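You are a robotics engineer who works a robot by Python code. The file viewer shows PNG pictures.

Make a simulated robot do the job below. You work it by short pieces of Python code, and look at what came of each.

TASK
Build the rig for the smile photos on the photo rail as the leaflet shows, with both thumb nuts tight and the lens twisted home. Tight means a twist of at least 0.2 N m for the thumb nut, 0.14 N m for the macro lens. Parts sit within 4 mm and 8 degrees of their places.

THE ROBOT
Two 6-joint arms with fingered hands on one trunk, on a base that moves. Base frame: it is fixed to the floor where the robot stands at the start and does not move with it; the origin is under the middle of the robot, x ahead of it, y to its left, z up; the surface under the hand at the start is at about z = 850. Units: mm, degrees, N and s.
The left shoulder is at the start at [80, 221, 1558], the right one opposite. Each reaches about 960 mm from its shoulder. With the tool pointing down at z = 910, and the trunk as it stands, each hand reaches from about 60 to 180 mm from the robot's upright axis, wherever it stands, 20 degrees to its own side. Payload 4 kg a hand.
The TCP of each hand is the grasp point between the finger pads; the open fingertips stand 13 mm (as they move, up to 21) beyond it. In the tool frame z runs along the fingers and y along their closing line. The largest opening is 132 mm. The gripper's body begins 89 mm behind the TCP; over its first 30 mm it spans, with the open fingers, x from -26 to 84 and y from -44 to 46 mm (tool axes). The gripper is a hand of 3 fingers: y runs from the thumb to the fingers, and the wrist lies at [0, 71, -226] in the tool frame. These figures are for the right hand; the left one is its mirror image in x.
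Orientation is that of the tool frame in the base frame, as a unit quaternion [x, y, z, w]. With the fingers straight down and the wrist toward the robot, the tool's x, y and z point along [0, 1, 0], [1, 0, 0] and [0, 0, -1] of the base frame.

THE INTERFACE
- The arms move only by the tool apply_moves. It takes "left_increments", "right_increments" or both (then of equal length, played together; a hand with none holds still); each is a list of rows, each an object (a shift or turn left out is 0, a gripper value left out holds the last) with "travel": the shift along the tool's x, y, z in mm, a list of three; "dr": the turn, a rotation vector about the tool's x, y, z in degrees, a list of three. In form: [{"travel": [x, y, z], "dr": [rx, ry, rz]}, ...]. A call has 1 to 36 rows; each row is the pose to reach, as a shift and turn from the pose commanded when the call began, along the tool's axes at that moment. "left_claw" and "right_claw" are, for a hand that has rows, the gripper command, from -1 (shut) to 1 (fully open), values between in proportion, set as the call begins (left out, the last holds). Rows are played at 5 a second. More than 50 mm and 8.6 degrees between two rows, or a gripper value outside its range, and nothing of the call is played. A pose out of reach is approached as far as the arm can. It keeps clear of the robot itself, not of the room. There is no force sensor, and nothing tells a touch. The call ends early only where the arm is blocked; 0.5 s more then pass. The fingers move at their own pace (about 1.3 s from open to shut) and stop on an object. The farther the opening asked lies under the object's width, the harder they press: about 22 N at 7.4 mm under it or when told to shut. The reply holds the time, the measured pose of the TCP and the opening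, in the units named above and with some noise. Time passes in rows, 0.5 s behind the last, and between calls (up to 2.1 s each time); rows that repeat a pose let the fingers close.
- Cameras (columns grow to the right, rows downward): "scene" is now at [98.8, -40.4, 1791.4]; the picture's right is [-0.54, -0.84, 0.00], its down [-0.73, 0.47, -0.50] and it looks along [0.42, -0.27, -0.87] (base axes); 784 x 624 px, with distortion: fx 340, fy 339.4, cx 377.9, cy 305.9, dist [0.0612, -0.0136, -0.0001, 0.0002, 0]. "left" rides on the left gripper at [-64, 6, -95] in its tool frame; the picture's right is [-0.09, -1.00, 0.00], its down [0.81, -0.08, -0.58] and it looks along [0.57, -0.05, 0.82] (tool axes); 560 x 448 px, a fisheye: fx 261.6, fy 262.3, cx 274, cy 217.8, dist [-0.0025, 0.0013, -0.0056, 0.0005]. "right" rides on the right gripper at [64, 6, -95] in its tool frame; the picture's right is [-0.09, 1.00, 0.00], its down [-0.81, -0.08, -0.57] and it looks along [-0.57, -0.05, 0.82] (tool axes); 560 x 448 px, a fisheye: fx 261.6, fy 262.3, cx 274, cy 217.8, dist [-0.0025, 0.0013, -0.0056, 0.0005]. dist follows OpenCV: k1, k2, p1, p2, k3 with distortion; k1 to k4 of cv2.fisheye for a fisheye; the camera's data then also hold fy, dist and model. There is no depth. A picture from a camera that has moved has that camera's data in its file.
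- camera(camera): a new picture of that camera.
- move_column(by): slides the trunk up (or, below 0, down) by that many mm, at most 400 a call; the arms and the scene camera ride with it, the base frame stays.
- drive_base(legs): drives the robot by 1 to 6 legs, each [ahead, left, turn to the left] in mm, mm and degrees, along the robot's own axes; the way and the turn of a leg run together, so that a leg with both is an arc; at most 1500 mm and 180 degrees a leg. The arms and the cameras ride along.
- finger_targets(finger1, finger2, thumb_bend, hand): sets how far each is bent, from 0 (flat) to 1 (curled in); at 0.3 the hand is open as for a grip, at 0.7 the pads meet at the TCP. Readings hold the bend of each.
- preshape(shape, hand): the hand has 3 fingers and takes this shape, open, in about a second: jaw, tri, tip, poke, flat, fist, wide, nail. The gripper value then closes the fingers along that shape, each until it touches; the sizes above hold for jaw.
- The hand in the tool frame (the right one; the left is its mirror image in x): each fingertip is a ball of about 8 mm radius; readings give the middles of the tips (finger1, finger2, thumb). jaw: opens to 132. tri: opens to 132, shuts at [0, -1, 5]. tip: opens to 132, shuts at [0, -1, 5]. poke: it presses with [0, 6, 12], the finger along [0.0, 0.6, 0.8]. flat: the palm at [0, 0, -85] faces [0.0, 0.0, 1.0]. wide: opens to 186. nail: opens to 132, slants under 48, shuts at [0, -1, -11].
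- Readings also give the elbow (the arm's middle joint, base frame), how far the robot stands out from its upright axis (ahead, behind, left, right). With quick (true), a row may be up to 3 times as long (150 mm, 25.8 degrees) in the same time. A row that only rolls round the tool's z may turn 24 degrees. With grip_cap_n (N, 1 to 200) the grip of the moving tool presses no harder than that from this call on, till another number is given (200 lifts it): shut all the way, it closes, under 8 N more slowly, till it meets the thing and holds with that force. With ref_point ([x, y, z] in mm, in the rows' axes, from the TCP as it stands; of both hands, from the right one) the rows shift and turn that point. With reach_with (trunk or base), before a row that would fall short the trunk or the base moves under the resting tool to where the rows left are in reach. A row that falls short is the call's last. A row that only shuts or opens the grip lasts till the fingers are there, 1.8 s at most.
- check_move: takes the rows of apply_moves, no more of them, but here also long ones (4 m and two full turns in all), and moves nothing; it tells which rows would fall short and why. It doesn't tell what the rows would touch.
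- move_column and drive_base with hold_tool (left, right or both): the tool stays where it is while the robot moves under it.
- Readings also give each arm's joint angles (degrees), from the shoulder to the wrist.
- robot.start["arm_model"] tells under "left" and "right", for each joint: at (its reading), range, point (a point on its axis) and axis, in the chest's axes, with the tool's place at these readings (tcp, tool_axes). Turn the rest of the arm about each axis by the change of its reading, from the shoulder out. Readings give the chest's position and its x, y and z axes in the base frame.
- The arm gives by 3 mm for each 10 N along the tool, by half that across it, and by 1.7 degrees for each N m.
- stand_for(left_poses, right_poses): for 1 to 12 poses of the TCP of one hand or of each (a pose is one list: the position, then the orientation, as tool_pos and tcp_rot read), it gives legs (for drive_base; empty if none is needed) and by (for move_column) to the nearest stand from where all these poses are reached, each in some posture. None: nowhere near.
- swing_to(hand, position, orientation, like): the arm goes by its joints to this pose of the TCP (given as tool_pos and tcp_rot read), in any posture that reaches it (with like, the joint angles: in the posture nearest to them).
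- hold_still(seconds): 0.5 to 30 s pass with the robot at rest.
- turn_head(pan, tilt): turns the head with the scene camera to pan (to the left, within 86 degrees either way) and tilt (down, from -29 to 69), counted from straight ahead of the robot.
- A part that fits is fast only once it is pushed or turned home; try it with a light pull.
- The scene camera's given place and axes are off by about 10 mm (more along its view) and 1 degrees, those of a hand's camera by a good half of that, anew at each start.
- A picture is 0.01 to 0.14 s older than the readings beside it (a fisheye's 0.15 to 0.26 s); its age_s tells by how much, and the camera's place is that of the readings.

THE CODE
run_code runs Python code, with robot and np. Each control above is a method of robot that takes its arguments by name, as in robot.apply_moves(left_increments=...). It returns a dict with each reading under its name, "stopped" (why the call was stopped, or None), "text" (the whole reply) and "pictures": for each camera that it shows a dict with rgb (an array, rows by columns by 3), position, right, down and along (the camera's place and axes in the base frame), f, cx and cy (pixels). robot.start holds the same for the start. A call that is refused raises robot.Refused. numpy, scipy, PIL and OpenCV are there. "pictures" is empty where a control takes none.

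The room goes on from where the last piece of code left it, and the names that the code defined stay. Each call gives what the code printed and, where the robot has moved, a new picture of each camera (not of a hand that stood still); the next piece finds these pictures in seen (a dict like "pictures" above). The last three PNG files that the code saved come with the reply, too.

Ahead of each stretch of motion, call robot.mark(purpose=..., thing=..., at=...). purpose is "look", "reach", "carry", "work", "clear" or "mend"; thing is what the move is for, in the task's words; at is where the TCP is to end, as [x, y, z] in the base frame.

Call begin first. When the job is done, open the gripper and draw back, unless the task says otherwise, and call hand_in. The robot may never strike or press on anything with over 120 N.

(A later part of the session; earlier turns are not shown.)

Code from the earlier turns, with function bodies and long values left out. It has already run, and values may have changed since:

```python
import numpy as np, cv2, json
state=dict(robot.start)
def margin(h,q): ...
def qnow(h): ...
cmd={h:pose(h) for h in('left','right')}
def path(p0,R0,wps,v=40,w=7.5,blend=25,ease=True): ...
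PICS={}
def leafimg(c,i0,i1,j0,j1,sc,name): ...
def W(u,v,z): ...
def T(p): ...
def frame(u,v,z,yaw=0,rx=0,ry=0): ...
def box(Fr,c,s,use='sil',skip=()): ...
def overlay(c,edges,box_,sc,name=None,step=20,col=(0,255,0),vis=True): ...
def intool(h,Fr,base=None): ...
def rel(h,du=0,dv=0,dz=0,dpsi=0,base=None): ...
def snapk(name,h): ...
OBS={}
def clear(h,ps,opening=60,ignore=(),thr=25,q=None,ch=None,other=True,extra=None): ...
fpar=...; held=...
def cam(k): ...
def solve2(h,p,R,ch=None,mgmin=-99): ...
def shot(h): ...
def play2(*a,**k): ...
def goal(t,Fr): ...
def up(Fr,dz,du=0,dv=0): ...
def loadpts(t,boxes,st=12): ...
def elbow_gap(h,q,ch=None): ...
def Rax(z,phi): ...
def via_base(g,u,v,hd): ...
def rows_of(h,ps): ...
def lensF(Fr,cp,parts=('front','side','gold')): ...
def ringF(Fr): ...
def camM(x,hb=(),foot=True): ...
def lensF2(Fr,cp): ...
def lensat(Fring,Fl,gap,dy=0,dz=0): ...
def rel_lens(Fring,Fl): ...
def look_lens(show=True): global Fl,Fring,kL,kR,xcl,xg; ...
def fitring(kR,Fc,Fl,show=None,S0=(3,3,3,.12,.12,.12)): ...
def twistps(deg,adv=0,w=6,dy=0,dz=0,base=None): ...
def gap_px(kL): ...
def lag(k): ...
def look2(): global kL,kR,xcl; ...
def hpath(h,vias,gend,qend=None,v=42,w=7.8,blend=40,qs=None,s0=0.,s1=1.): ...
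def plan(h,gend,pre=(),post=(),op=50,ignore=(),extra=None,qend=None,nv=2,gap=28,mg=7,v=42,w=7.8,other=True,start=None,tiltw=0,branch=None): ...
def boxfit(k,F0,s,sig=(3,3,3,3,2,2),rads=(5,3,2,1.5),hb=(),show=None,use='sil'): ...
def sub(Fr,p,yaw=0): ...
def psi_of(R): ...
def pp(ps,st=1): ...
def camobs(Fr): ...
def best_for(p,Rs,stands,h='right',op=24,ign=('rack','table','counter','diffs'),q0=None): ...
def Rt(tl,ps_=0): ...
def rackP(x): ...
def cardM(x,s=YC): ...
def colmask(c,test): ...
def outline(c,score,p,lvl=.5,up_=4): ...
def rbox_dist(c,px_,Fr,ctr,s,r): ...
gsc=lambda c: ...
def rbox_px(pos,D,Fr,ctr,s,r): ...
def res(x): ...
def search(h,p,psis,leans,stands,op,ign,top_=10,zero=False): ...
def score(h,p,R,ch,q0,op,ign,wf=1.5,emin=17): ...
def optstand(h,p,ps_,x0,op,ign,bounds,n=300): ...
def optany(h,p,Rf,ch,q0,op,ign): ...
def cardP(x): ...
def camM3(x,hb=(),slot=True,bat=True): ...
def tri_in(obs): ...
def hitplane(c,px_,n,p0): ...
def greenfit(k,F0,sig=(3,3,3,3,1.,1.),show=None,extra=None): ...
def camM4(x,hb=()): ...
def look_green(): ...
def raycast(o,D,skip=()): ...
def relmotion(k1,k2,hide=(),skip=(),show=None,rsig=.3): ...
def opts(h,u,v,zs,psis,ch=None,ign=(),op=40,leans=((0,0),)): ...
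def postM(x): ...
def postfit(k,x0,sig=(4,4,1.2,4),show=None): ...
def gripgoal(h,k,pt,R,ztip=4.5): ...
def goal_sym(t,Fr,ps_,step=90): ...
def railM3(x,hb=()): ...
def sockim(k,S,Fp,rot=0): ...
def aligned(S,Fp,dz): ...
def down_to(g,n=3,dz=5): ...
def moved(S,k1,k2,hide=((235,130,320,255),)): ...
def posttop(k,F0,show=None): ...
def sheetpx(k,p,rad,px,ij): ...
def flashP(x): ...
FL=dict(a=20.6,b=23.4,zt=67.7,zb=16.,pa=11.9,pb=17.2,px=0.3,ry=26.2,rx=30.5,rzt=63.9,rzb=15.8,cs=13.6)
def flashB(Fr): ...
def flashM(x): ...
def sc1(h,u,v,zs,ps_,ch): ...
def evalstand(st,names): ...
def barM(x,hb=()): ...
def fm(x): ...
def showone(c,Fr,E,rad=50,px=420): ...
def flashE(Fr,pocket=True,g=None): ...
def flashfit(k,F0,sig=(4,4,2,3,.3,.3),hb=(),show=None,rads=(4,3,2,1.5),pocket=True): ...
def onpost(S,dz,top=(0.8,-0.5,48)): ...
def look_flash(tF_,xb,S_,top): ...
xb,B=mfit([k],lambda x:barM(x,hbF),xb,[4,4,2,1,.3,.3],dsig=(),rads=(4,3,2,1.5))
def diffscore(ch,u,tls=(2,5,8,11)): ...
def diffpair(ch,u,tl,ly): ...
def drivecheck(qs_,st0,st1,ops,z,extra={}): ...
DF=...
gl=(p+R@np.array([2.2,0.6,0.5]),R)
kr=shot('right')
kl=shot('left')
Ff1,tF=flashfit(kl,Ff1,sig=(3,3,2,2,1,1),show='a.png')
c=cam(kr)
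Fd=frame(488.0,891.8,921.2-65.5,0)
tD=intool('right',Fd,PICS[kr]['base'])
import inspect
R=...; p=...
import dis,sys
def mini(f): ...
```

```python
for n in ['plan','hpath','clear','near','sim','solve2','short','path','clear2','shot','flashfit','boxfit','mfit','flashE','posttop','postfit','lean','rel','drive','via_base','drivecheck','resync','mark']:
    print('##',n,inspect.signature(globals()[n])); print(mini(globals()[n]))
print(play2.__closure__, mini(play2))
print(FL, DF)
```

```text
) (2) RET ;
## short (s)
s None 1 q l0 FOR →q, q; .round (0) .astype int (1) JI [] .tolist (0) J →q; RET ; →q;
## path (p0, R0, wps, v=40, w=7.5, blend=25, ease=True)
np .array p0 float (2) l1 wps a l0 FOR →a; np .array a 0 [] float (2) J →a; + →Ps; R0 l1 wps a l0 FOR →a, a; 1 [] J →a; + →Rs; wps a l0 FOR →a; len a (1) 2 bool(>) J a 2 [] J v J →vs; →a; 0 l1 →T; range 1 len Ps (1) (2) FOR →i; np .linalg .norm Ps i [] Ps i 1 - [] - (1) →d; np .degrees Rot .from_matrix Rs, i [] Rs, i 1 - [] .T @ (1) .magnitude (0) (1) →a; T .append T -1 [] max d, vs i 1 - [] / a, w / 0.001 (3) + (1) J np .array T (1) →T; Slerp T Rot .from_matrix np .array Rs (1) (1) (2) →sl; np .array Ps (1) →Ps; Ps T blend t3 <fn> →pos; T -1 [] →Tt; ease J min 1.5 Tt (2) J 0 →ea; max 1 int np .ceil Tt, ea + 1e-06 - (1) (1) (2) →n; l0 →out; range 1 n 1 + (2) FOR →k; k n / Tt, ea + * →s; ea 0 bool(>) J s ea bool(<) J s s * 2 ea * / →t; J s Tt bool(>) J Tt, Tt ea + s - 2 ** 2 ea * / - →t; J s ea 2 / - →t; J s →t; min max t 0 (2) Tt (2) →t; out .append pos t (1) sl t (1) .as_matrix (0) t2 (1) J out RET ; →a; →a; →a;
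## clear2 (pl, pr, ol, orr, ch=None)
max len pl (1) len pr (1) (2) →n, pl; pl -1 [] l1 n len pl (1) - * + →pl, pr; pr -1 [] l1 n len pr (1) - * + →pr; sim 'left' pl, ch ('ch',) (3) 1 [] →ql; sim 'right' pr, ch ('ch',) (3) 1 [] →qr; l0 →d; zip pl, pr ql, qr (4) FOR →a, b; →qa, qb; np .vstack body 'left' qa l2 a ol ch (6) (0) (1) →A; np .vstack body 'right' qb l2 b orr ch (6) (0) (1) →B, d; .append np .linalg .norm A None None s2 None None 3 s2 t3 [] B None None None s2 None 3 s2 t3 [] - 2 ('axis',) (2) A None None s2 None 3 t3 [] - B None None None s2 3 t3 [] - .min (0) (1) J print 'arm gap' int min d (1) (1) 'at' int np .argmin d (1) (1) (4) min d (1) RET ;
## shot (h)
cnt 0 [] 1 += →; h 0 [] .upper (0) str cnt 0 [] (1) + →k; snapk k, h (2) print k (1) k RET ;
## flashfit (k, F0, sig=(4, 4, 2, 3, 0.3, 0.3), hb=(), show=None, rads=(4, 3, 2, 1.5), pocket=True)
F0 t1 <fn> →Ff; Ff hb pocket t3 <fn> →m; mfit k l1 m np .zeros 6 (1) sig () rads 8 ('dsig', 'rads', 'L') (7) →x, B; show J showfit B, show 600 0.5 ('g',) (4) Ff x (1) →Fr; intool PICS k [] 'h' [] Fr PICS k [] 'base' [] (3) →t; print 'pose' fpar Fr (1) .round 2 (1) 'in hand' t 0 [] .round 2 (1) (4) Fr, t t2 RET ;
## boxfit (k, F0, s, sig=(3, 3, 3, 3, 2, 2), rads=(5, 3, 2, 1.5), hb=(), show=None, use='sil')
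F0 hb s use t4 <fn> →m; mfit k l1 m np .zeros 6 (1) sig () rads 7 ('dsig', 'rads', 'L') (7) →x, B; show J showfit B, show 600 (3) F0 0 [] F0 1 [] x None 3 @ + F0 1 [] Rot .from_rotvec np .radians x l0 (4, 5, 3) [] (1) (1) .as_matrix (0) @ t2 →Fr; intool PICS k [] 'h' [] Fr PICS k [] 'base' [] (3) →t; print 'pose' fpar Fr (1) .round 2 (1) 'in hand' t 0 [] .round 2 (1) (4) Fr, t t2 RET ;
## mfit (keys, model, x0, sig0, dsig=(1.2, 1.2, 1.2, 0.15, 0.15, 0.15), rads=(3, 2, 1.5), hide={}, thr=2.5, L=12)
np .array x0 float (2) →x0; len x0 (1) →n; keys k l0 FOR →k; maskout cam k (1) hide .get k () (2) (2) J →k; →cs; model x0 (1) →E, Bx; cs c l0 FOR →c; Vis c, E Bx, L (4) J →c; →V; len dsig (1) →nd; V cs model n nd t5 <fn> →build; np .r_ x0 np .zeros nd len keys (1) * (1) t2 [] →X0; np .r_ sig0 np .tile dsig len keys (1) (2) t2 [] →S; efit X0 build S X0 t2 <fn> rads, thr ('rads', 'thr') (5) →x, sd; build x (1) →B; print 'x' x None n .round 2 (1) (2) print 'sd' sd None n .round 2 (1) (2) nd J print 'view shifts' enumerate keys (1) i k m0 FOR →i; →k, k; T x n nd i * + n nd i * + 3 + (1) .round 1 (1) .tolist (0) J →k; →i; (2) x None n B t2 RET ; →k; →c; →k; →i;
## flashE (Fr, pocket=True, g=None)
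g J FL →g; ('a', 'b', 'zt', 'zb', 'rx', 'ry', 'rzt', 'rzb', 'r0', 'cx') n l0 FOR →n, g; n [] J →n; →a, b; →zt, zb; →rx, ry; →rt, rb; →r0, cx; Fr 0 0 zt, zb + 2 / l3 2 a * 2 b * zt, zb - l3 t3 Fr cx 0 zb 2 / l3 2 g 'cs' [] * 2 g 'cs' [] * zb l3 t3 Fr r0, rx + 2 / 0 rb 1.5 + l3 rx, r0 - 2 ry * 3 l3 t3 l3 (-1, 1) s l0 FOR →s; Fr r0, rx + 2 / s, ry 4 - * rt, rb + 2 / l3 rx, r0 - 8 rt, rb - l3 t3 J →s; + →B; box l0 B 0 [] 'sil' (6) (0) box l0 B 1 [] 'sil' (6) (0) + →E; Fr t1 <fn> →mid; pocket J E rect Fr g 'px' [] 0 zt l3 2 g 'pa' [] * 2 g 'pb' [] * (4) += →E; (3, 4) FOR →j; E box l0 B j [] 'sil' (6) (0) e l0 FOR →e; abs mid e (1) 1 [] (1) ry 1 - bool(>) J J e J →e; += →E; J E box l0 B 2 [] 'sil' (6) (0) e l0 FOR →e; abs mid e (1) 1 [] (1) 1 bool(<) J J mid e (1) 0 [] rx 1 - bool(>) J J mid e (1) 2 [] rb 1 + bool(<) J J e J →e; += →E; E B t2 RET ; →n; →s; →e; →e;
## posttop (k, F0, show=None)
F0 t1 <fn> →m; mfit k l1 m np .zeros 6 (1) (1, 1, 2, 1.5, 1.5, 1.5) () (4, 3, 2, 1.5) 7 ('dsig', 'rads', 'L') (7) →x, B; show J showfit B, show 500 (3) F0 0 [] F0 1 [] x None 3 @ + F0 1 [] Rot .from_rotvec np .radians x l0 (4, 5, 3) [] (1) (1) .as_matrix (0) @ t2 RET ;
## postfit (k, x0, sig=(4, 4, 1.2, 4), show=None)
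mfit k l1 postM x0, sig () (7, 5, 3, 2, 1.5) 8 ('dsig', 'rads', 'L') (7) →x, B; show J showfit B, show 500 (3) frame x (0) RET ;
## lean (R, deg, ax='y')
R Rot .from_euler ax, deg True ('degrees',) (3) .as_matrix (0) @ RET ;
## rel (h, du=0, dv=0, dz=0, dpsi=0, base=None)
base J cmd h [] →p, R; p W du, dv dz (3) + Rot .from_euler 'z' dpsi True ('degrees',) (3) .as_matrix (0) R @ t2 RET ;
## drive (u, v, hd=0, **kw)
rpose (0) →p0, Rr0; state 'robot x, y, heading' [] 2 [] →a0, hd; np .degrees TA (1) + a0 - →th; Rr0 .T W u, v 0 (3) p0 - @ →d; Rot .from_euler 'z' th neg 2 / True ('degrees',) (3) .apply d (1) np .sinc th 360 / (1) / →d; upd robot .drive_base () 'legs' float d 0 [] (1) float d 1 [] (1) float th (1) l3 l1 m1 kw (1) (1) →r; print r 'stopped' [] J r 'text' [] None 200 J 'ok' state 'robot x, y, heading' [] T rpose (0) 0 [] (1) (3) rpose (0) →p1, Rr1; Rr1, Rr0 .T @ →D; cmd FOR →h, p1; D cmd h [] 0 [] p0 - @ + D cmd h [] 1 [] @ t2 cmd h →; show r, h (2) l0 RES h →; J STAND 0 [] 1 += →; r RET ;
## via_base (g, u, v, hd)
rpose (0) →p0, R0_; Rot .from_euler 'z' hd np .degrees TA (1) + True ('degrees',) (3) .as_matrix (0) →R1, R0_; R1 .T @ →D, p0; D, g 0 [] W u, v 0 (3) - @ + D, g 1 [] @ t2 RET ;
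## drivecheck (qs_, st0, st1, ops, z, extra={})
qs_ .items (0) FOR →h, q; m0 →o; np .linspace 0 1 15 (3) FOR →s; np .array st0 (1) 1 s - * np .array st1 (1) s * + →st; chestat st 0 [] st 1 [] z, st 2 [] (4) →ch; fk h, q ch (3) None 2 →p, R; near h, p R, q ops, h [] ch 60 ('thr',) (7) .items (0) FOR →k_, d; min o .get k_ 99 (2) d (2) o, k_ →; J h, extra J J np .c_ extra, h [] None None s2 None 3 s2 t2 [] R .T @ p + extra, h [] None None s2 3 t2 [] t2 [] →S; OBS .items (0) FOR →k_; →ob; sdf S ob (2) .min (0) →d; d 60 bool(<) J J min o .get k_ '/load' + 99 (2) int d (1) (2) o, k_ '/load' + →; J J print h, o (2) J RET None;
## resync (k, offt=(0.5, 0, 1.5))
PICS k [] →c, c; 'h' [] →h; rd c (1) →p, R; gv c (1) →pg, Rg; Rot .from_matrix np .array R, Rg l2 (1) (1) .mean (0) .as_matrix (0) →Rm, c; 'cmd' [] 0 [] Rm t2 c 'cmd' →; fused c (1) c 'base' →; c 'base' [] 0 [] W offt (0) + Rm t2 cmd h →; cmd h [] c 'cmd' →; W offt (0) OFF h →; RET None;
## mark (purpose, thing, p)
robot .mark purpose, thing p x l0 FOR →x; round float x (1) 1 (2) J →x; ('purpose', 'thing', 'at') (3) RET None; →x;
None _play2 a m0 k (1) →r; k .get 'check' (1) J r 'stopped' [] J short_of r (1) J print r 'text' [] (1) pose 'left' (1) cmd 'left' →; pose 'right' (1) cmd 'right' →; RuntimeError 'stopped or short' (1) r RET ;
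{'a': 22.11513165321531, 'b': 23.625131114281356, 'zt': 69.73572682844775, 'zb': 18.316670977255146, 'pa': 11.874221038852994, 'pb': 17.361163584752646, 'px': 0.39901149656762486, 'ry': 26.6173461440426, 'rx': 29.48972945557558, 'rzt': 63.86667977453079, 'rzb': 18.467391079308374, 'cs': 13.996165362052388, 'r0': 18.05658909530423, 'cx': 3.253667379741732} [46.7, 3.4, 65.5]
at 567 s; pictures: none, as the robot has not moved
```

```python
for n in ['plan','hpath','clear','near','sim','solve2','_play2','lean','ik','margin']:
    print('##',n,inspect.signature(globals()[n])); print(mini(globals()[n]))
```

```text
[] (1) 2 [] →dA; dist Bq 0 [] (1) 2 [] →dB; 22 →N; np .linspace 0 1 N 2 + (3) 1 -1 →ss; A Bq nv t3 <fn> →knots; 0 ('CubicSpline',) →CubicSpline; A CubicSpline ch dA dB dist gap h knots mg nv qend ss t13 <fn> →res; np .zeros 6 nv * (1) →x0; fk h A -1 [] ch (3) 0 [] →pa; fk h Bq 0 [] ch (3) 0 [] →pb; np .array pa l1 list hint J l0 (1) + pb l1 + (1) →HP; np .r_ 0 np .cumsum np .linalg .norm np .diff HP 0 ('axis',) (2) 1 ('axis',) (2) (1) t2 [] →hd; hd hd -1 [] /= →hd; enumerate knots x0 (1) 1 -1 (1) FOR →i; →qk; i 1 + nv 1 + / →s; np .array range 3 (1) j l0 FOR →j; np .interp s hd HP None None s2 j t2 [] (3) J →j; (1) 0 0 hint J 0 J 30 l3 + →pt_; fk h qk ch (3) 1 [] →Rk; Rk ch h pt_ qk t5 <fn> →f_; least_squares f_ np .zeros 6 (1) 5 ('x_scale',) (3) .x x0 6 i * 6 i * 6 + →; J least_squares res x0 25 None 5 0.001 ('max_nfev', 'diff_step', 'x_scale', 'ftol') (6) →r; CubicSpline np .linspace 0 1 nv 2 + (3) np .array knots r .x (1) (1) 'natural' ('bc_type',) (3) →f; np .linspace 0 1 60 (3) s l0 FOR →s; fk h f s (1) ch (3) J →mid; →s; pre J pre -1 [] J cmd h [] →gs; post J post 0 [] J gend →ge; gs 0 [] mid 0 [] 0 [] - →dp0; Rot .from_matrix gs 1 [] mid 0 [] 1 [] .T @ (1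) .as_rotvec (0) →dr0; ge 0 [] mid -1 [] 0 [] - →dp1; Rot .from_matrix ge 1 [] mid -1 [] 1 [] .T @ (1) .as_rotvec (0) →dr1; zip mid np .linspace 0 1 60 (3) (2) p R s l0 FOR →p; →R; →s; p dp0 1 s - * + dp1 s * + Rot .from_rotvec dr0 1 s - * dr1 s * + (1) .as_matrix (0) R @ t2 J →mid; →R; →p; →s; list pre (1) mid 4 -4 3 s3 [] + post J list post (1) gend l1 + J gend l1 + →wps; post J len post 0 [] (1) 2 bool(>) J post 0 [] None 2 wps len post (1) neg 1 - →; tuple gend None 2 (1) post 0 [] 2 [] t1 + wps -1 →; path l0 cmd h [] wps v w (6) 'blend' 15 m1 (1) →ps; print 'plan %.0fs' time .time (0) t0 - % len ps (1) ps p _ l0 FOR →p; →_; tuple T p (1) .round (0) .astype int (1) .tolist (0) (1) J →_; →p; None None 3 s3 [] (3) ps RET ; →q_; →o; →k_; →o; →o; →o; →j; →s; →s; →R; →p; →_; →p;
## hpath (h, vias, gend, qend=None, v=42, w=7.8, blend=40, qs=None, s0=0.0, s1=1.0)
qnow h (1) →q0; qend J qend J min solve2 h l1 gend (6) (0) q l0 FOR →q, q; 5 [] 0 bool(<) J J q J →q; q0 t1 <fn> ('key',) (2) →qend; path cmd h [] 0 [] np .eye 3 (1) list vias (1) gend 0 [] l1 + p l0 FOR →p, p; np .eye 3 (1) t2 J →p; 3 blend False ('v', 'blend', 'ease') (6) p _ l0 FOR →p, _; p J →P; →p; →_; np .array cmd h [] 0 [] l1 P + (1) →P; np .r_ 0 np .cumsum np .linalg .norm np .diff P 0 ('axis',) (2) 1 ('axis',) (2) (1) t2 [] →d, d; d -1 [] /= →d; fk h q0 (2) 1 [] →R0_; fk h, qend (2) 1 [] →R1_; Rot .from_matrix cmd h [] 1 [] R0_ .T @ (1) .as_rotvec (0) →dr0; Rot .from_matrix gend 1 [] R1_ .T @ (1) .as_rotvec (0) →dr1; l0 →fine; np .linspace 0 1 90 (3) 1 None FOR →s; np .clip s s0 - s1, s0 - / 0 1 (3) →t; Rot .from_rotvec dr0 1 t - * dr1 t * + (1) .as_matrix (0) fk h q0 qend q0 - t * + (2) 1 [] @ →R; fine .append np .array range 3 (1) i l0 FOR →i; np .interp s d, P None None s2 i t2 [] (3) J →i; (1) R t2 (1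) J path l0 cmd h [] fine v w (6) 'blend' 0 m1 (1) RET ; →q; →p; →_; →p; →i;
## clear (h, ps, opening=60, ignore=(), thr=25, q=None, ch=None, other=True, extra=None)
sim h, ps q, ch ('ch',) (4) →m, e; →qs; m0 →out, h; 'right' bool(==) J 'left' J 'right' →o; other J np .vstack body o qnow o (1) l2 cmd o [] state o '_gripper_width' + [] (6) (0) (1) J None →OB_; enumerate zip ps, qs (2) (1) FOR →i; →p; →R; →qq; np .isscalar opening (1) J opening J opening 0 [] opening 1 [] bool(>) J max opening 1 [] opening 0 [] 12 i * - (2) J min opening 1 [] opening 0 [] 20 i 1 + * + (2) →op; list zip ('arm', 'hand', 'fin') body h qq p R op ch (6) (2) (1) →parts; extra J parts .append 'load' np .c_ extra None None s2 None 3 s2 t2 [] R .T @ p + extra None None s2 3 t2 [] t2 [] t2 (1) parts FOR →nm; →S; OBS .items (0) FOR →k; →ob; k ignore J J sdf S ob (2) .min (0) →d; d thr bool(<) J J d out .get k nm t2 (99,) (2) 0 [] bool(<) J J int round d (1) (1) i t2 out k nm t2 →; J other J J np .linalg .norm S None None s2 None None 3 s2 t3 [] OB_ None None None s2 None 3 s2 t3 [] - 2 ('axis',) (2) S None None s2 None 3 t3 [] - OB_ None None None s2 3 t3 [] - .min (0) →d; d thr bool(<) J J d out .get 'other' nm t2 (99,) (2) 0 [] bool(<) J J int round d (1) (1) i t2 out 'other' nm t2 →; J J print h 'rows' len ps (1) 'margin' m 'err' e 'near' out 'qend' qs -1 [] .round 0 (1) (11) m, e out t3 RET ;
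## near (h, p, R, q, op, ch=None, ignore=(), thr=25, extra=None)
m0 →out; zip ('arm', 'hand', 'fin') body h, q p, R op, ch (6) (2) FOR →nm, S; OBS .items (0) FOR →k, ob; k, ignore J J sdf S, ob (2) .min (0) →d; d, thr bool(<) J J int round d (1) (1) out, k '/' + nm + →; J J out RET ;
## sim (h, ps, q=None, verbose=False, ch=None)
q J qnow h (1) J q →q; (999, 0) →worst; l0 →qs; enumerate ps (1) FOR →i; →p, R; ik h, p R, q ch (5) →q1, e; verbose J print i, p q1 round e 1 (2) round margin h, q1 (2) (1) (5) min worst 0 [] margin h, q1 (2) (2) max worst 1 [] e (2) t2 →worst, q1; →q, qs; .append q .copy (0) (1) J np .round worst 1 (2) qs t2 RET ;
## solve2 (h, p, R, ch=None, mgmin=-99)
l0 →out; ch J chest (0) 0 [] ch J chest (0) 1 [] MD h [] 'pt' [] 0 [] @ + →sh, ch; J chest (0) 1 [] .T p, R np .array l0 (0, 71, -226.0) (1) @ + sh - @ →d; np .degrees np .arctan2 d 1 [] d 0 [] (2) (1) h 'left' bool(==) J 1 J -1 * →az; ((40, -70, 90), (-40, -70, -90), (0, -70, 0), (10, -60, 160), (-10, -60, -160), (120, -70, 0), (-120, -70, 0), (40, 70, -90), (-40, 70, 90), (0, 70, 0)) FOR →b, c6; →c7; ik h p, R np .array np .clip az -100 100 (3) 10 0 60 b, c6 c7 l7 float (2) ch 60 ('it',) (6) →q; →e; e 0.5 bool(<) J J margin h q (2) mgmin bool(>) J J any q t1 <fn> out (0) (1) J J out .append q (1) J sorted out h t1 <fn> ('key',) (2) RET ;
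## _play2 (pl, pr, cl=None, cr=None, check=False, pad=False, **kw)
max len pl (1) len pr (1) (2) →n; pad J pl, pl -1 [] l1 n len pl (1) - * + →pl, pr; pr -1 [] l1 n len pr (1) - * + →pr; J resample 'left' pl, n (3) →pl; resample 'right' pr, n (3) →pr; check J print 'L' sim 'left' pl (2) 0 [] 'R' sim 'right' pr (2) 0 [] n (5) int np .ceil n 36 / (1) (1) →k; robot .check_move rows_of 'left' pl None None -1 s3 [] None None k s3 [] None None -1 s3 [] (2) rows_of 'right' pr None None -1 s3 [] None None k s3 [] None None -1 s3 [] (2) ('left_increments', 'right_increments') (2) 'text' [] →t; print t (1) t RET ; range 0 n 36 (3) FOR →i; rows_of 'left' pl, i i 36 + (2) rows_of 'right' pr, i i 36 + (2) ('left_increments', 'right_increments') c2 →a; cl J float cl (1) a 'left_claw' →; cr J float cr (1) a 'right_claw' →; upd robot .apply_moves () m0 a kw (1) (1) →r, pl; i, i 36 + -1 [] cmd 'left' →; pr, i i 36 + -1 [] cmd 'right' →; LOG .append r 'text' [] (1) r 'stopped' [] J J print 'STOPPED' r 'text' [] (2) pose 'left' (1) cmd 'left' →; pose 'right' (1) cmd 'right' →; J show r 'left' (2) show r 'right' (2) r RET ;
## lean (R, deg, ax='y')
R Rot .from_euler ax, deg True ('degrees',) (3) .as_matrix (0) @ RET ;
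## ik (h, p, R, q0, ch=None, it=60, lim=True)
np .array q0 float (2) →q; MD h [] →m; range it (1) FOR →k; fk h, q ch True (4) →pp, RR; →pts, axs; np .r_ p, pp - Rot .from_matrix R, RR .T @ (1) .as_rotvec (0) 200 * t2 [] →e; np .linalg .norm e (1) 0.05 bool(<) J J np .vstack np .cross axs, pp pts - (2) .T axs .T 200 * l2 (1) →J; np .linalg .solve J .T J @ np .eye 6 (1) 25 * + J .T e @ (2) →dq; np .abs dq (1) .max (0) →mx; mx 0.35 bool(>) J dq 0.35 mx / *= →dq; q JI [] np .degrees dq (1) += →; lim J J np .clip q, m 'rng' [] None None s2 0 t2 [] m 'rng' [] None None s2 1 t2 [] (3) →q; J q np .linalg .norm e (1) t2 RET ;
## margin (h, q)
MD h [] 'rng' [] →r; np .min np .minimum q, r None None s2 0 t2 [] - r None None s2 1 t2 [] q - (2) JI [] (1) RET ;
at 567 s; pictures: none, as the robot has not moved
```

```python
kl=shot('left'); kr=shot('right'); snapk('S_a','scene')
from PIL import Image
Image.fromarray(cam('S_a')['rgb']).resize((1176,936)).save('s.png')
Image.fromarray(np.hstack([cam(kl)['rgb'],cam(kr)['rgb']])).resize((1680,672)).save('h.png')
print(state['left_gripper_width'],state['right_gripper_width'],state['left_fingertips'],state['right_fingertips'],state['left_shape'],state['right_shape'])
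print(mini(plan)[:2500])
```

```text
L222
R223
44.2 1.4 [[-11.6, 30.5, 4.9], [11.7, 30.4, 4.3], [0.2, -30.1, 2.7]] [[11.2, 7.5, 4.8], [-10.9, 7.1, 5.1], [0.4, -9.0, 2.7]] jaw jaw
time .time (0) →t0; qnow h (1) →q; q l1 →A; pre FOR →g; ik h l1 g None 2 q (6) (0) 0 [] →q; A .append q (1) J qend J solve2 h l1 gend (6) (0) q_ l0 FOR →q_; q_ 5 [] 0 bool(<) J J branch J q_ 6 [] branch * 0 bool(>) J J q_ J →s; →q_; min s A t1 <fn> ('key',) (2) →qend; qend →q; q l1 →Bq; list post (1) None None -1 s3 [] FOR →g; ik h l1 g None 2 q (6) (0) 0 [] →q; Bq .insert 0 q (2) J OBS .items (0) k_ o l0 FOR →k_; →o; k_ ignore J J o J →ob; →k_; →o; np .array ob o l0 FOR →o; o 0 [] 0 [] J →o; (1) →OP; np .array ob o l0 FOR →o; o 0 [] 1 [] J →o; (1) →OR; np .array ob o l0 FOR →o; o 1 [] J →o; (1) →OH; h 'right' bool(==) J 'left' J 'right' →o_; other True J np .vstack body o_ qnow o_ (1) l2 cmd o_ [] state o_ '_gripper_width' + [] (6) (0) (1) None None 2 s3 [] J other →OB_; chest (0) →ch; OB_ OH OP OR ch extra h op t8 <fn> →dist; dist A -1 [] (1) 2 [] →dA; dist Bq 0 [] (1) 2 [] →dB; 22 →N; np .linspace 0 1 N 2 + (3) 1 -1 →ss; A Bq nv t3 <fn> →knots; 0 ('CubicSpline',) →CubicSpline; A CubicSpline ch dA dB dist gap h knots mg nv qend ss t13 <fn> →res; np .zeros 6 nv * (1) →x0; fk h A -1 [] ch (3) 0 [] →pa; fk h Bq 0 [] ch (3) 0 [] →pb; np .array pa l1 list hint J l0 (1) + pb l1 + (1) →HP; np .r_ 0 np .cumsum np .linalg .norm np .diff HP 0 ('axis',) (2) 1 ('axis',) (2) (1) t2 [] →hd; hd hd -1 [] /= →hd; enumerate knots x0 (1) 1 -1 (1) FOR →i; →qk; i 1 + nv 1 + / →s; np .array range 3 (1) j l0 FOR →j; np .interp s hd HP None None s2 j t2 [] (3) J →j; (1) 0 0 hint J 0 J 30 l3 + →pt_; fk h qk ch (3) 1 [] →Rk; Rk ch h pt_ qk t5 <fn> →f_; least_squares f_ np .zeros 6 (1) 5 ('x_scale',) (3) .x x0 6 i * 6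 i * 6 + →; J least_squares res x0 25 None 5 0.001 ('max_nfev', 'diff_step', 'x_scale', 'ftol') (6) →r; CubicSpline np .linspace 0 1 nv 2 + (3) np .array knots r .x (1) (1) 'natural' ('bc_type',) (3) →f; np .linspace 0 1 60 (3) s l0 FOR →s; fk h f s (1) ch (3) J →mid; →s; pre J pre -1 [] J cmd h [] →gs; post J post 0 [] J gend →ge; gs 0 [] mid 0 [] 0 [] - →dp0; Rot .from_matrix gs 1 [] mid 0 [] 1 [] .T @ (1) .as_rotvec (0) →dr0; ge 0 [] mid -1 [] 0 [] - →dp1; Rot .from_matrix ge 1 [] mid -1 [] 1 [] .T @ (1) .as_rotvec (0) →dr1; zip mid np .linspace 0 1 60 (3) (2) p R s l0 FOR →p; →R; →s; p dp0 1 s - * + dp1 s * + Rot .from_rotvec dr0 1 s - * dr1 s * + (1) .as_matrix (0) R @ t2 J →mid; →R; →p; →s; list pre (1) mid 4 -4 3 s3 [] + post J list post (1) gend l1 + J gend l1 + →wps; post J len post 0 [] (1) 2 bool(>) J post 0 [] None 2 wps len post (1) neg 1 - →; tuple gend
at 567 s; pictures: s.png, h.png
```

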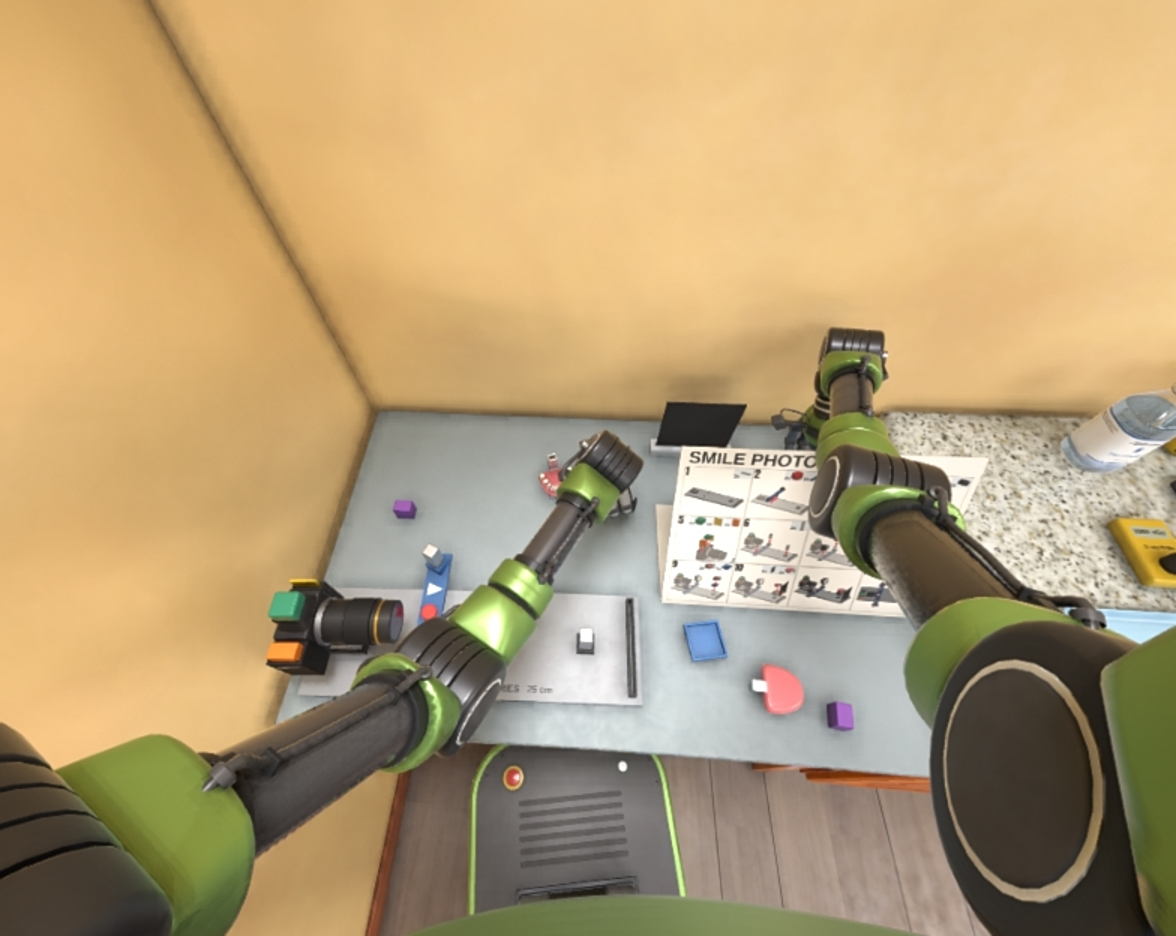

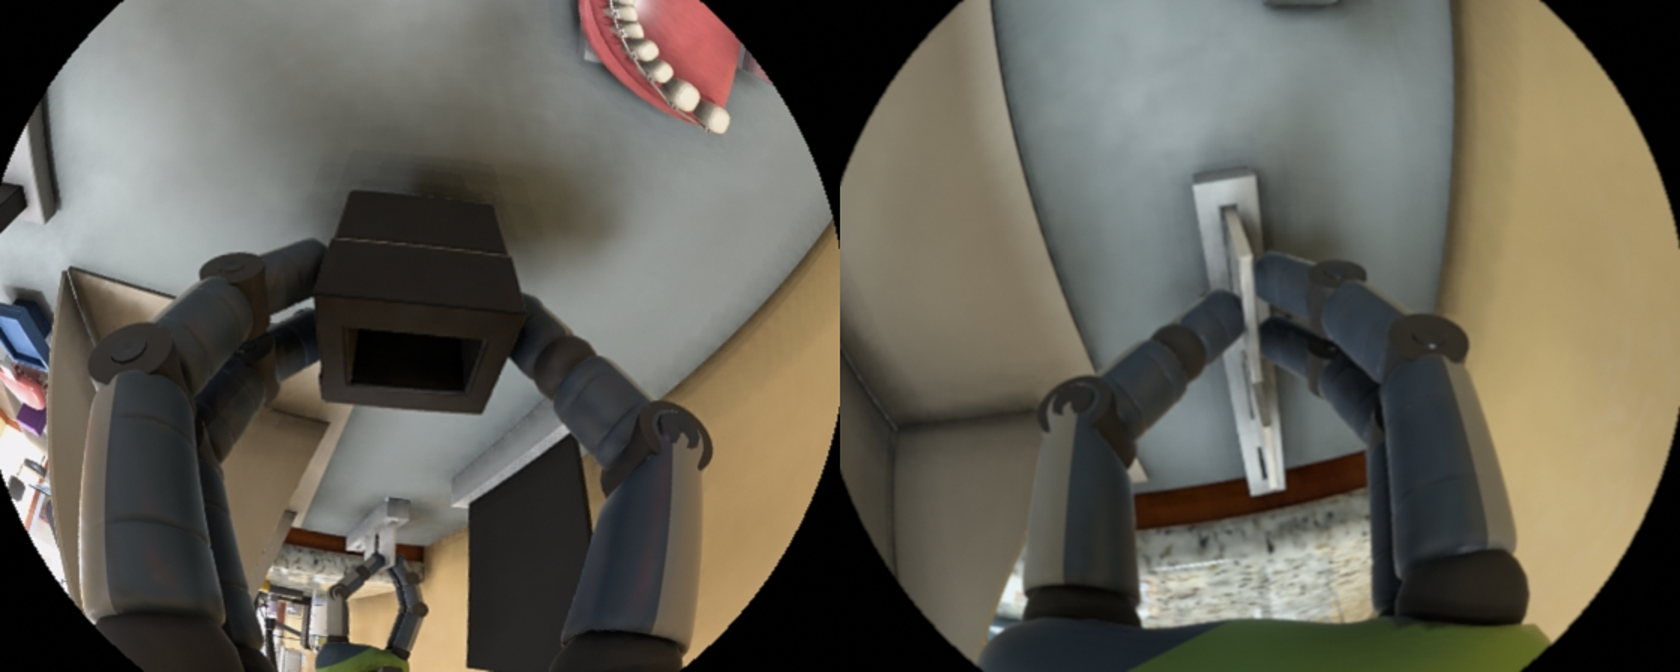

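```python
print(mini(leafimg))
for k in ['R1','R2','R3','R4','R199','R200']:
    print(k, T(cam(k)['position']))
Image.fromarray(np.vstack([np.hstack([cam(k)['rgb'] for k in ['R1','R2','R3']]),np.hstack([cam(k)['rgb'] for k in ['R4','R199','R200']])])).save('a.png')
```

```text
gpts LF i0, j0 t2 l1 (2) 0 [] 0 [] →o; warp c, o eu sc / dn sc / int i1, i0 - 100 * sc * (1) int j1, j0 - LF 5 [] * sc * (1) (6) →im; Image .fromarray im (1) .save name (1) RET None;
R1 [ 346.4  549.6 1067.5]
R2 [ 546.6  567.8 1086.5]
R3 [ 542.2  543.4 1044.4]
R4 [ 343.4  543.3 1055. ]
R199 [ 395.1  507.3 1057.8]
R200 [ 394.8  505.9 1008.2]
at 567 s; pictures: a.png
```

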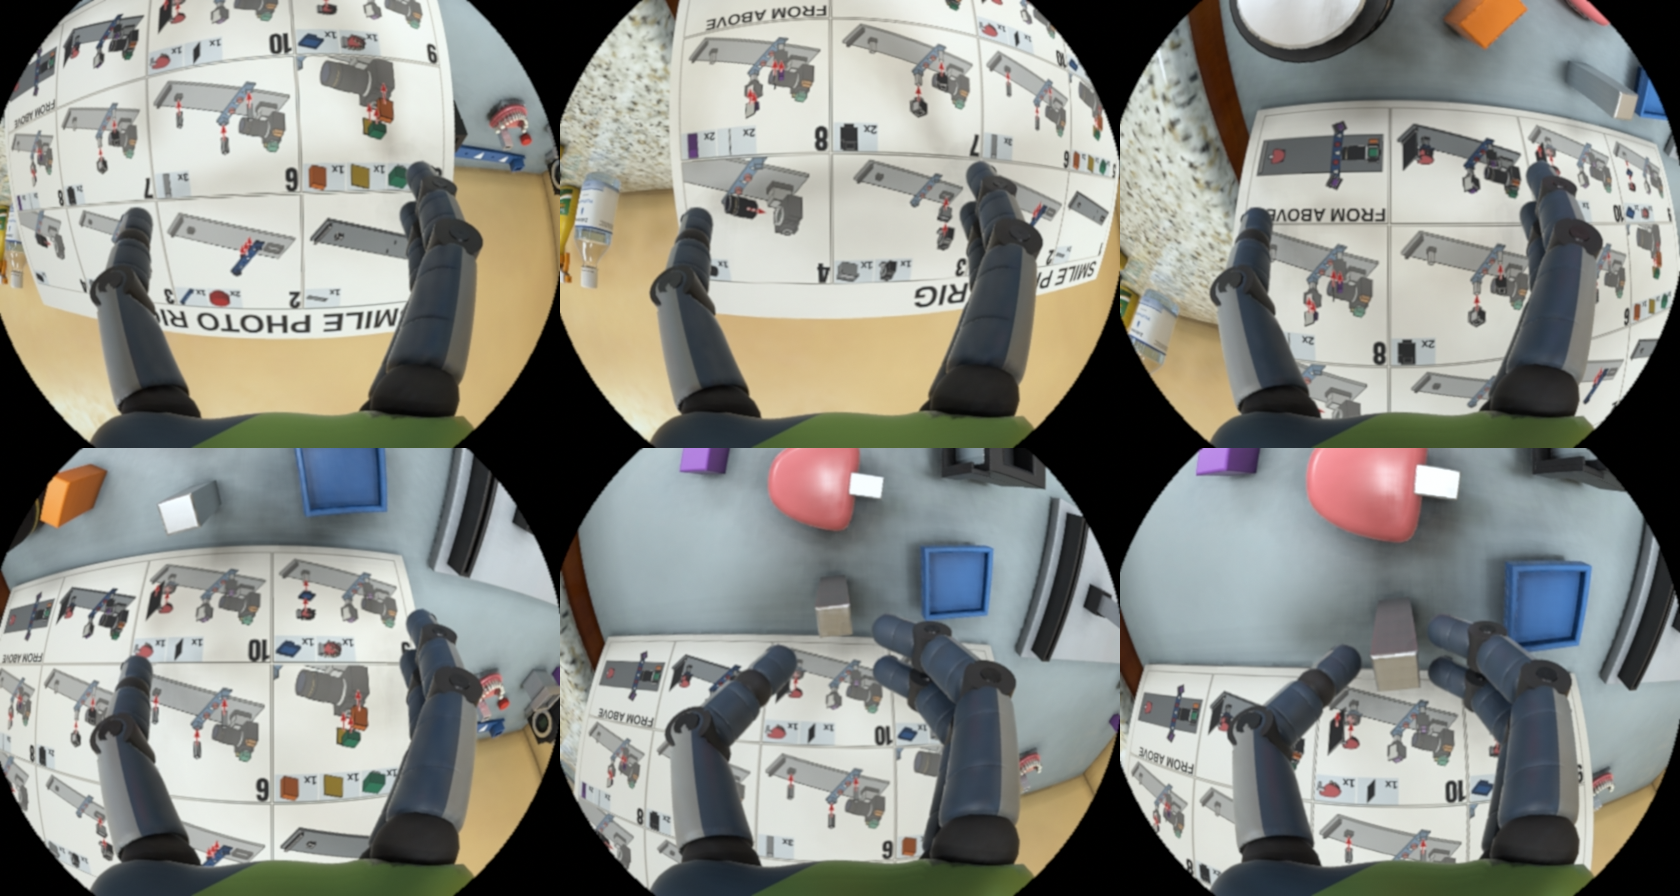

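```python
leafimg(cam('R3'),2,4,1,3,7,'a.png')
leafimg(cam('R4'),0,2,2,3,8,'b.png')
leafimg(cam('R2'),2,4,1,2,8,'c.png')
```

```text
at 567 s; pictures: a.png, b.png, c.png
```

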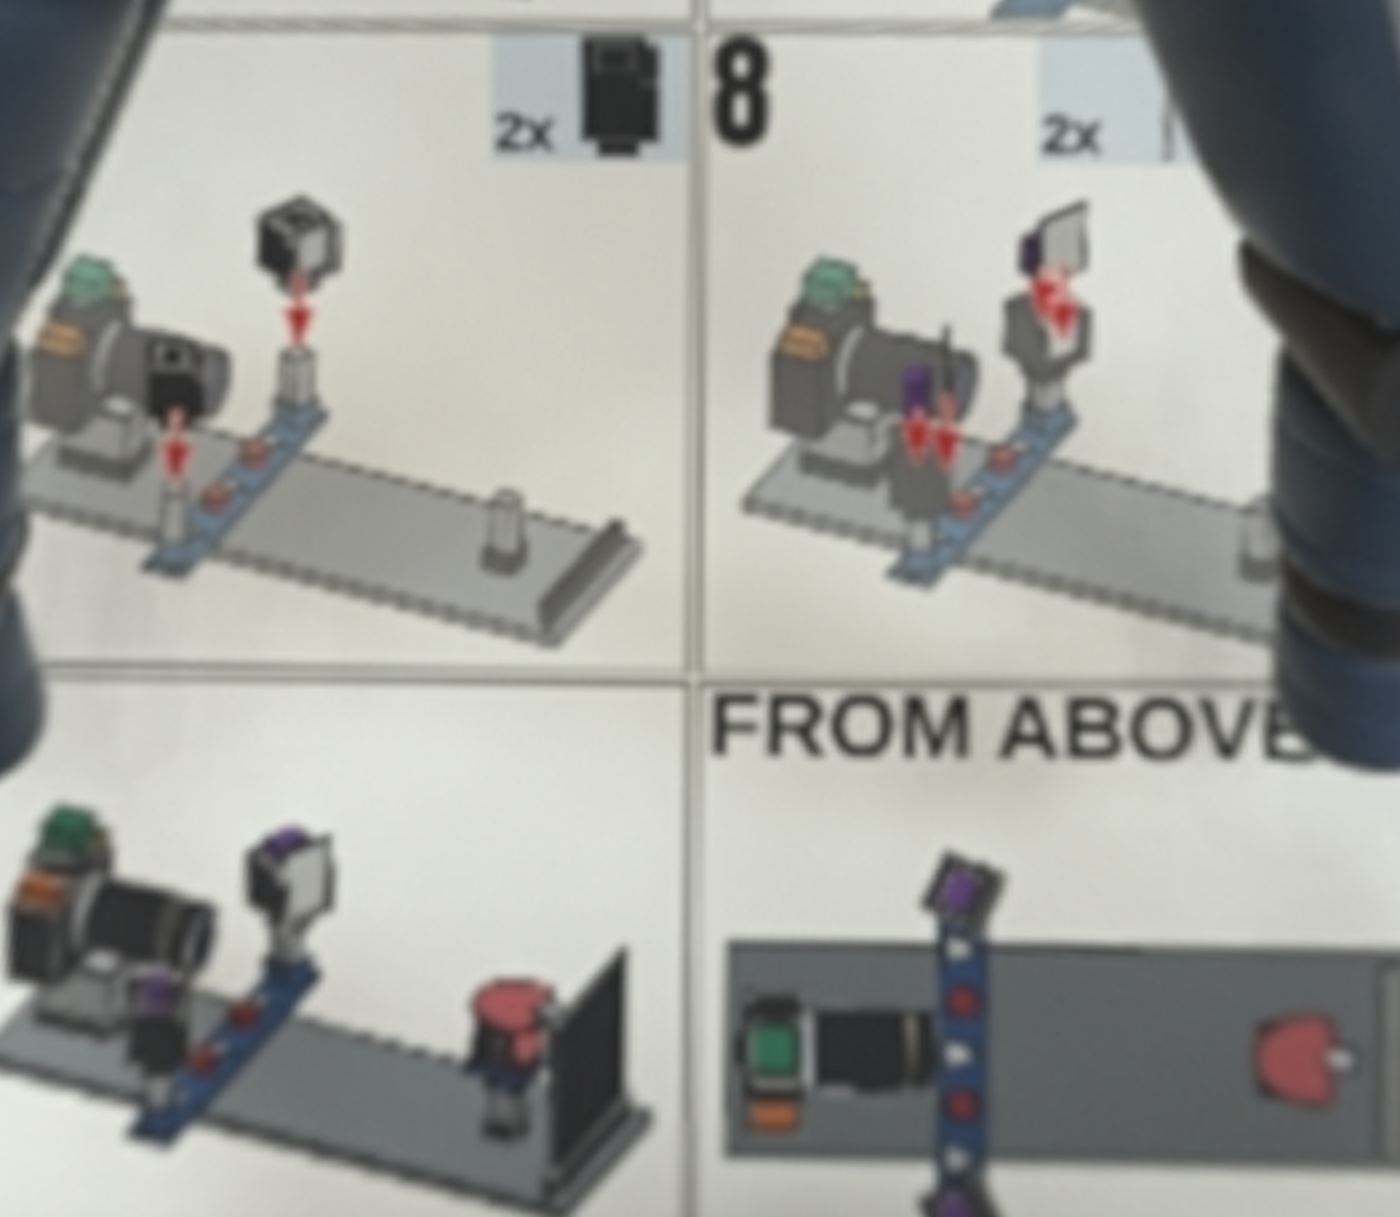

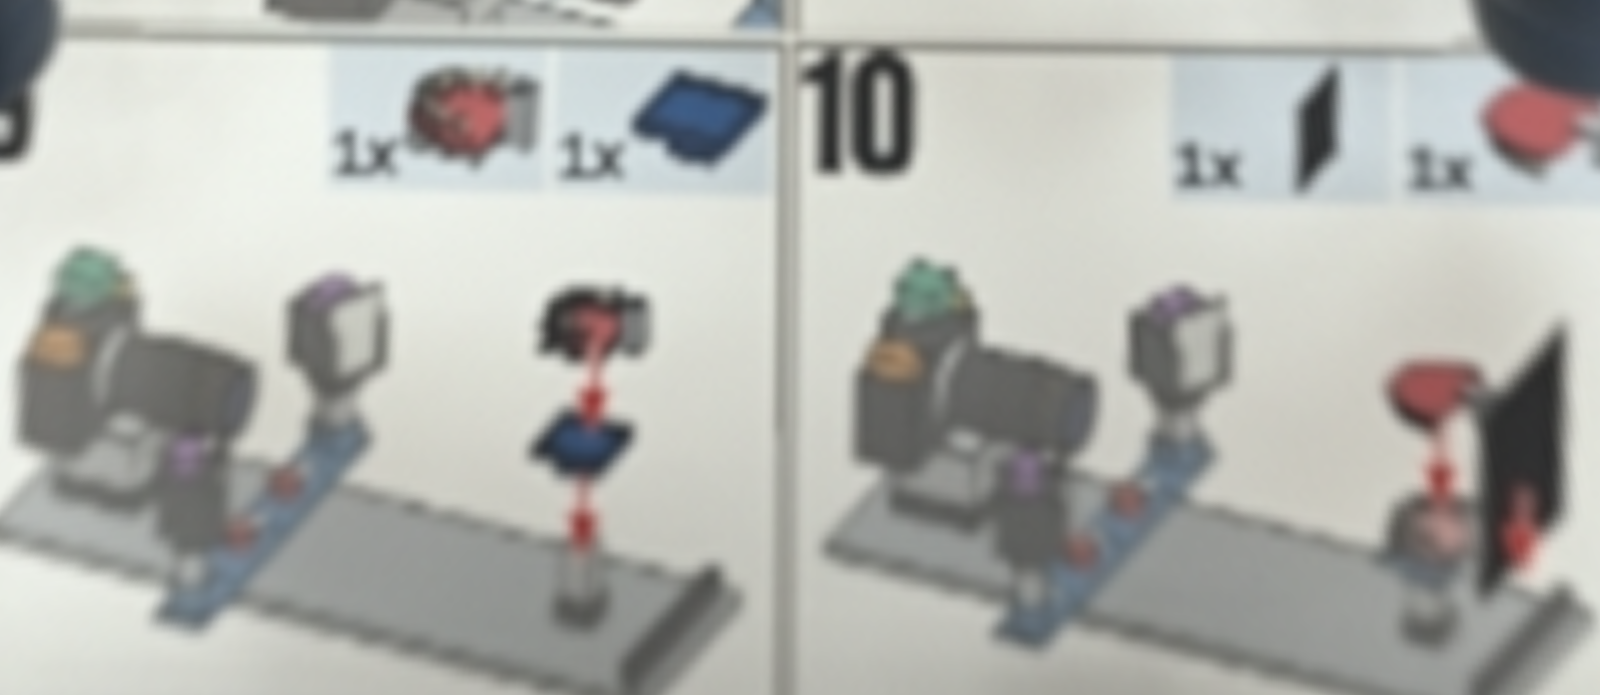

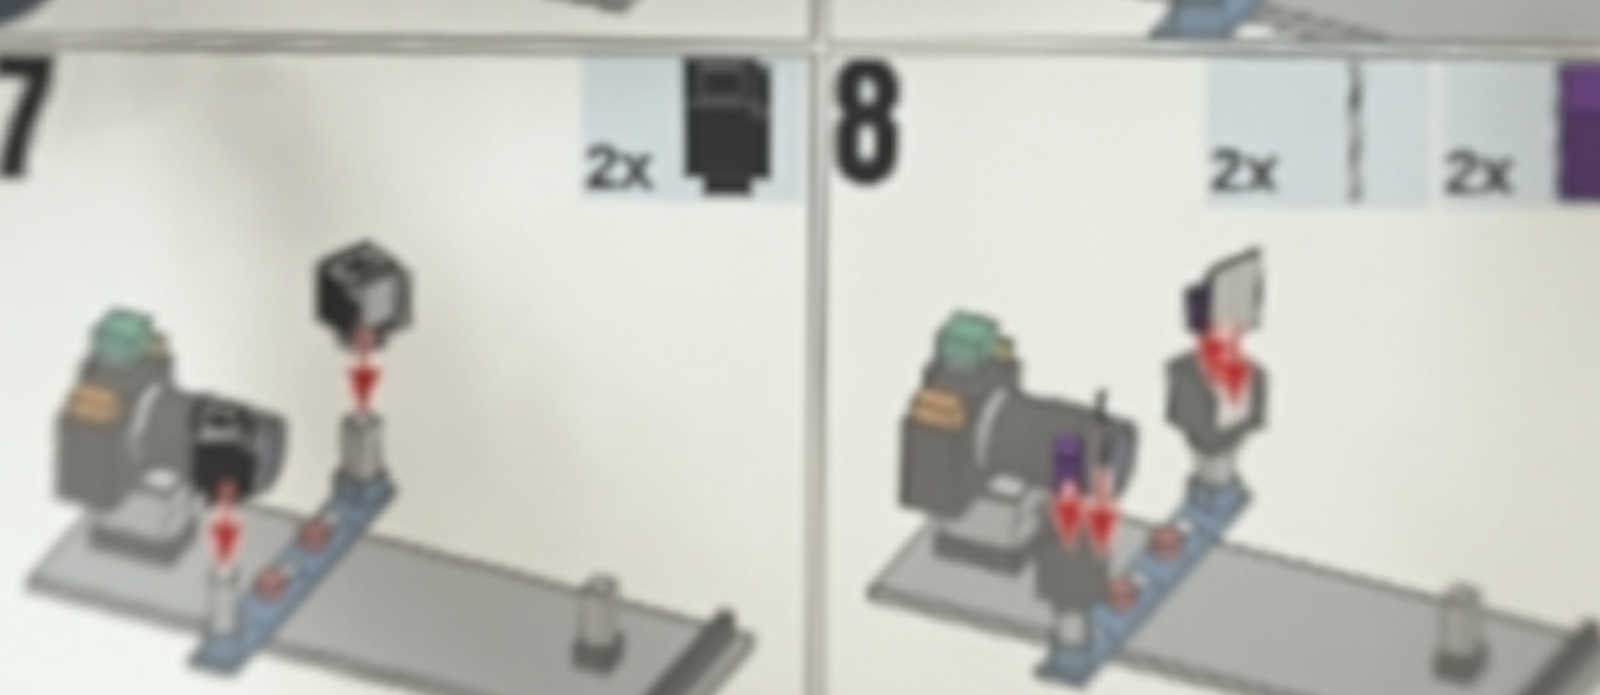

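```python
OBS.pop('flash1',None); OBS.pop('diff1',None)
S=sub(frame(*xb),[-82.9,124.6,28.4],-24.6); print(fpar(S))
topF=np.array([0,0,47.5])
ldF=loadpts(tF,[([3.7,0,44],[52,53,52]),([3.3,0,9],[28,28,18])])
gF=goal(tF,onpost(S,14,topF)); print(T(gF[0]),psi_of(gF[1]))
for q in solve2('left',*gF): print(q.round(0),margin('left',q),elbow_gap('left',q))
gF0=goal(tF,onpost(S,-18,topF))
for q in solve2('left',*gF0): print(q.round(0),margin('left',q),elbow_gap('left',q))
print(fpar(OBS['postF'][0]),fpar(OBS['flashN'][0]),fpar(OBS['ljaw'][0]))
```

```text
[-156.4  654.5  894.8  -23.2   -0.5    0.7]
[-162.2  658.6 1015.2] 156.9
[  8.  -2.   0. 117.  30. -88. 150.] 21.66686481895303 47.674902526313105
[   8.   -2.    0.  117. -150.   88.  -30.] 14.46057692046864 47.67166182701902
[  8.  -3.   0. 112.  31. -83. 147.] 24.50315470187337 46.03366558608067
[   8.   -3.    0.  112. -149.   83.  -33.] 14.716347879309467 46.02981950877843
[-158.5  655.3  907.1  -23.2    0.     0. ] [-150.   406.4  967.    26.3    0.     0. ] [ 12.  795.  878.8   0.    0.    0. ]
at 567 s; pictures: none, as the robot has not moved
```

```python
S=sub(frame(*xb[:4]),[-82.9,124.6,28.4],-24.6); print(fpar(S))
gF=goal(tF,onpost(S,14,topF))
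qe=[q for q in solve2('left',*gF) if q[5]<0][0]
psL=plan('left',gF,pre=[rel('left',dz=30)],post=[up(gF,30)],op=44,extra=ldF,qend=qe,ignore=())
m=clear('left',psL,44,extra=ldF,thr=35)
pp(psL,2)
```

```text
[-156.8  654.4  894.   -23.2    0.     0. ]
plan 2s 46 [(151, 802, 923), (134, 793, 940), (112, 784, 948), (89, 776, 960), (67, 767, 973), (46, 756, 981), (24, 744, 986), (1, 732, 990), (-22, 723, 997), (-44, 715, 1006), (-64, 706, 1015), (-85, 696, 1021), (-107, 684, 1025), (-130, 672, 1029), (-153, 662, 1038), (-163, 658, 1014)]
left rows 46 margin 20.7 err 0.0 near {('table', 'load'): (12, 0), ('ljaw', 'fin'): (34, 9), ('ljaw', 'load'): (28, 13), ('postF', 'load'): (15, 45)} qend [  9.  -2.   0. 116.  31. -88. 150.]
0 [151. 802. 923.] [ 0.2  0.1 -1. ] -165.9
2 [141. 796. 940.] [ 0.3  0.1 -1. ] -156.6
4 [127. 790. 942.] [ 0.4  0.1 -0.9] -144.6
6 [112. 784. 948.] [ 0.5  0.2 -0.8] -133.1
8 [ 97. 779. 956.] [ 0.6  0.4 -0.8] -122.0
10 [ 82. 774. 965.] [ 0.6  0.5 -0.7] -110.9
12 [ 67. 767. 973.] [ 0.6  0.6 -0.6] -99.4
14 [ 53. 760. 979.] [ 0.5  0.7 -0.5] -86.1
16 [ 39. 752. 983.] [ 0.4  0.8 -0.5] -69.4
18 [ 24. 744. 986.] [ 0.3  0.8 -0.5] -47.5
20 [  9. 736. 988.] [ 0.2  0.9 -0.5] -20.3
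22 [ -7. 729. 992.] [ 0.1  0.9 -0.5] 7.7
24 [-22. 723. 997.] [-0.1  0.8 -0.5] 31.5
26 [ -37.  717. 1003.] [-0.2  0.8 -0.6] 50.2
28 [ -50.  712. 1009.] [-0.2  0.7 -0.6] 65.0
30 [ -64.  706. 1015.] [-0.3  0.6 -0.7] 77.4
32 [ -77.  700. 1020.] [-0.3  0.5 -0.8] 88.8
34 [ -92.  692. 1023.] [-0.3  0.4 -0.9] 99.8
36 [-107.  684. 1025.] [-0.3  0.3 -0.9] 111.1
38 [-123.  676. 1027.] [-0.2  0.1 -1. ] 122.9
40 [-138.  668. 1031.] [-0.1  0.  -1. ] 135.1
42 [-153.  662. 1038.] [ 0.1 -0.1 -1. ] 147.5
44 [-163.  658. 1028.] [ 0.2 -0.1 -1. ] 156.9
at 567 s; pictures: none, as the robot has not moved
```

```python
ldD=loadpts(tD,[([0,0,32.75],[46.7,4.2,65.5])])
FFest=onpost(S,-18.2,topF); print(fpar(FFest))
slotF=sub(FFest,[24.5,0,21.5],-90); print(fpar(slotF))
gD=goal(tD,up(slotF,56)); print(T(gD[0]),psi_of(gD[1]))
for q in solve2('right',*gD): print(q.round(0),margin('right',q),elbow_gap('right',q))
gD0=goal(tD,up(slotF,0))
for q in solve2('right',*gD0): print(q.round(0),margin('right',q),elbow_gap('right',q))
slotF2=sub(FFest,[24.5,0,21.5],90)
for dz in (56,0):
  g_=goal(tD,up(slotF2,dz)); print(T(g_[0]),psi_of(g_[1]))
  for q in solve2('right',*g_): print(q.round(0),margin('right',q),elbow_gap('right',q))
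print(fpar(held('R223',tD)))
```

```text
[-159.8  655.7  923.3  -23.2    0.     0. ]
[-137.3  646.1  944.8 -113.2    0.     0. ]
[-137.   645.7 1063.8] -113.0
[-47.  24.   0.  92.   6. -86. 169.] 2.8154227287955678 25.05457609745578
[-47.  22.   0.  86.   6. -78. 168.] 3.73682984523586 21.27485154498615
[-137.6  646.4 1063.8] 67.0
[-137.6  646.4 1007.8] 67.0
[488.  891.8 855.7   0.    0.   -0. ]
at 567 s; pictures: none, as the robot has not moved
```

```python
p0=T(cmd['right'][0])
pre=[rel('right',dz=26),(W(p0[0],p0[1],968),Rt(9,16)),(W(p0[0],p0[1],1015),Rt(6,52)),(W(p0[0],p0[1],1085),Rt(6,80)),(W(p0[0]-8,p0[1]-4,1165),Rt(12,102))]
ps1=path(*cmd['right'],pre,v=42,w=7.8,blend=15)
m=clear('right',ps1,3,extra=ldD,thr=40)
gw=(W(140,720,1150),Rt(12,190))
print([ (q.round(0),margin('right',q),elbow_gap('right',q)) for q in solve2('right',*gw)])
qe=[q for q in solve2('right',*gw) if q[5]<0 and q[6]>0][0]
psR=plan('right',gw,pre=pre,op=3,extra=ldD,qend=qe,other=False,hint=[W(330,830,1205)])
m=clear('right',psR,3,extra=ldD,thr=40,other=False)
pp(psR,2)
```

```text
right rows 16 margin 0.0 err 3.1 near {('wallB', 'arm'): (32, 1), ('leaflet', 'arm'): (28, 0), ('diff2', 'fin'): (28, 0), ('table', 'load'): (18, 0), ('rack', 'load'): (-4, 0), ('diff2', 'load'): (22, 3), ('leaflet', 'hand'): (33, 9)} qend [  20.   29.    0.  101.  -35.  -98. -124.]
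[(array([ -23.,    2.,    0.,  135.,  -18.,  -88., -167.]), np.float64(4.758492402541776), np.float64(36.37178144247376)), (array([-23.,   2.,   0., 135., 162.,  88.,  13.]), np.float64(1.9274336158403855), np.float64(36.362293961837494))]
Traceback (most recent call last):
  File "code361", line 7, in <module>
    qe=[q for q in solve2('right',*gw) if q[5]<0 and q[6]>0][0]
       ~~~~~~~~~~~~~~~~~~~~~~~~~~~~~~~~~~~~~~~~~~~~~~~~~~~~~^^^
IndexError: list index out of range
at 567 s; pictures: none, as the robot has not moved
```

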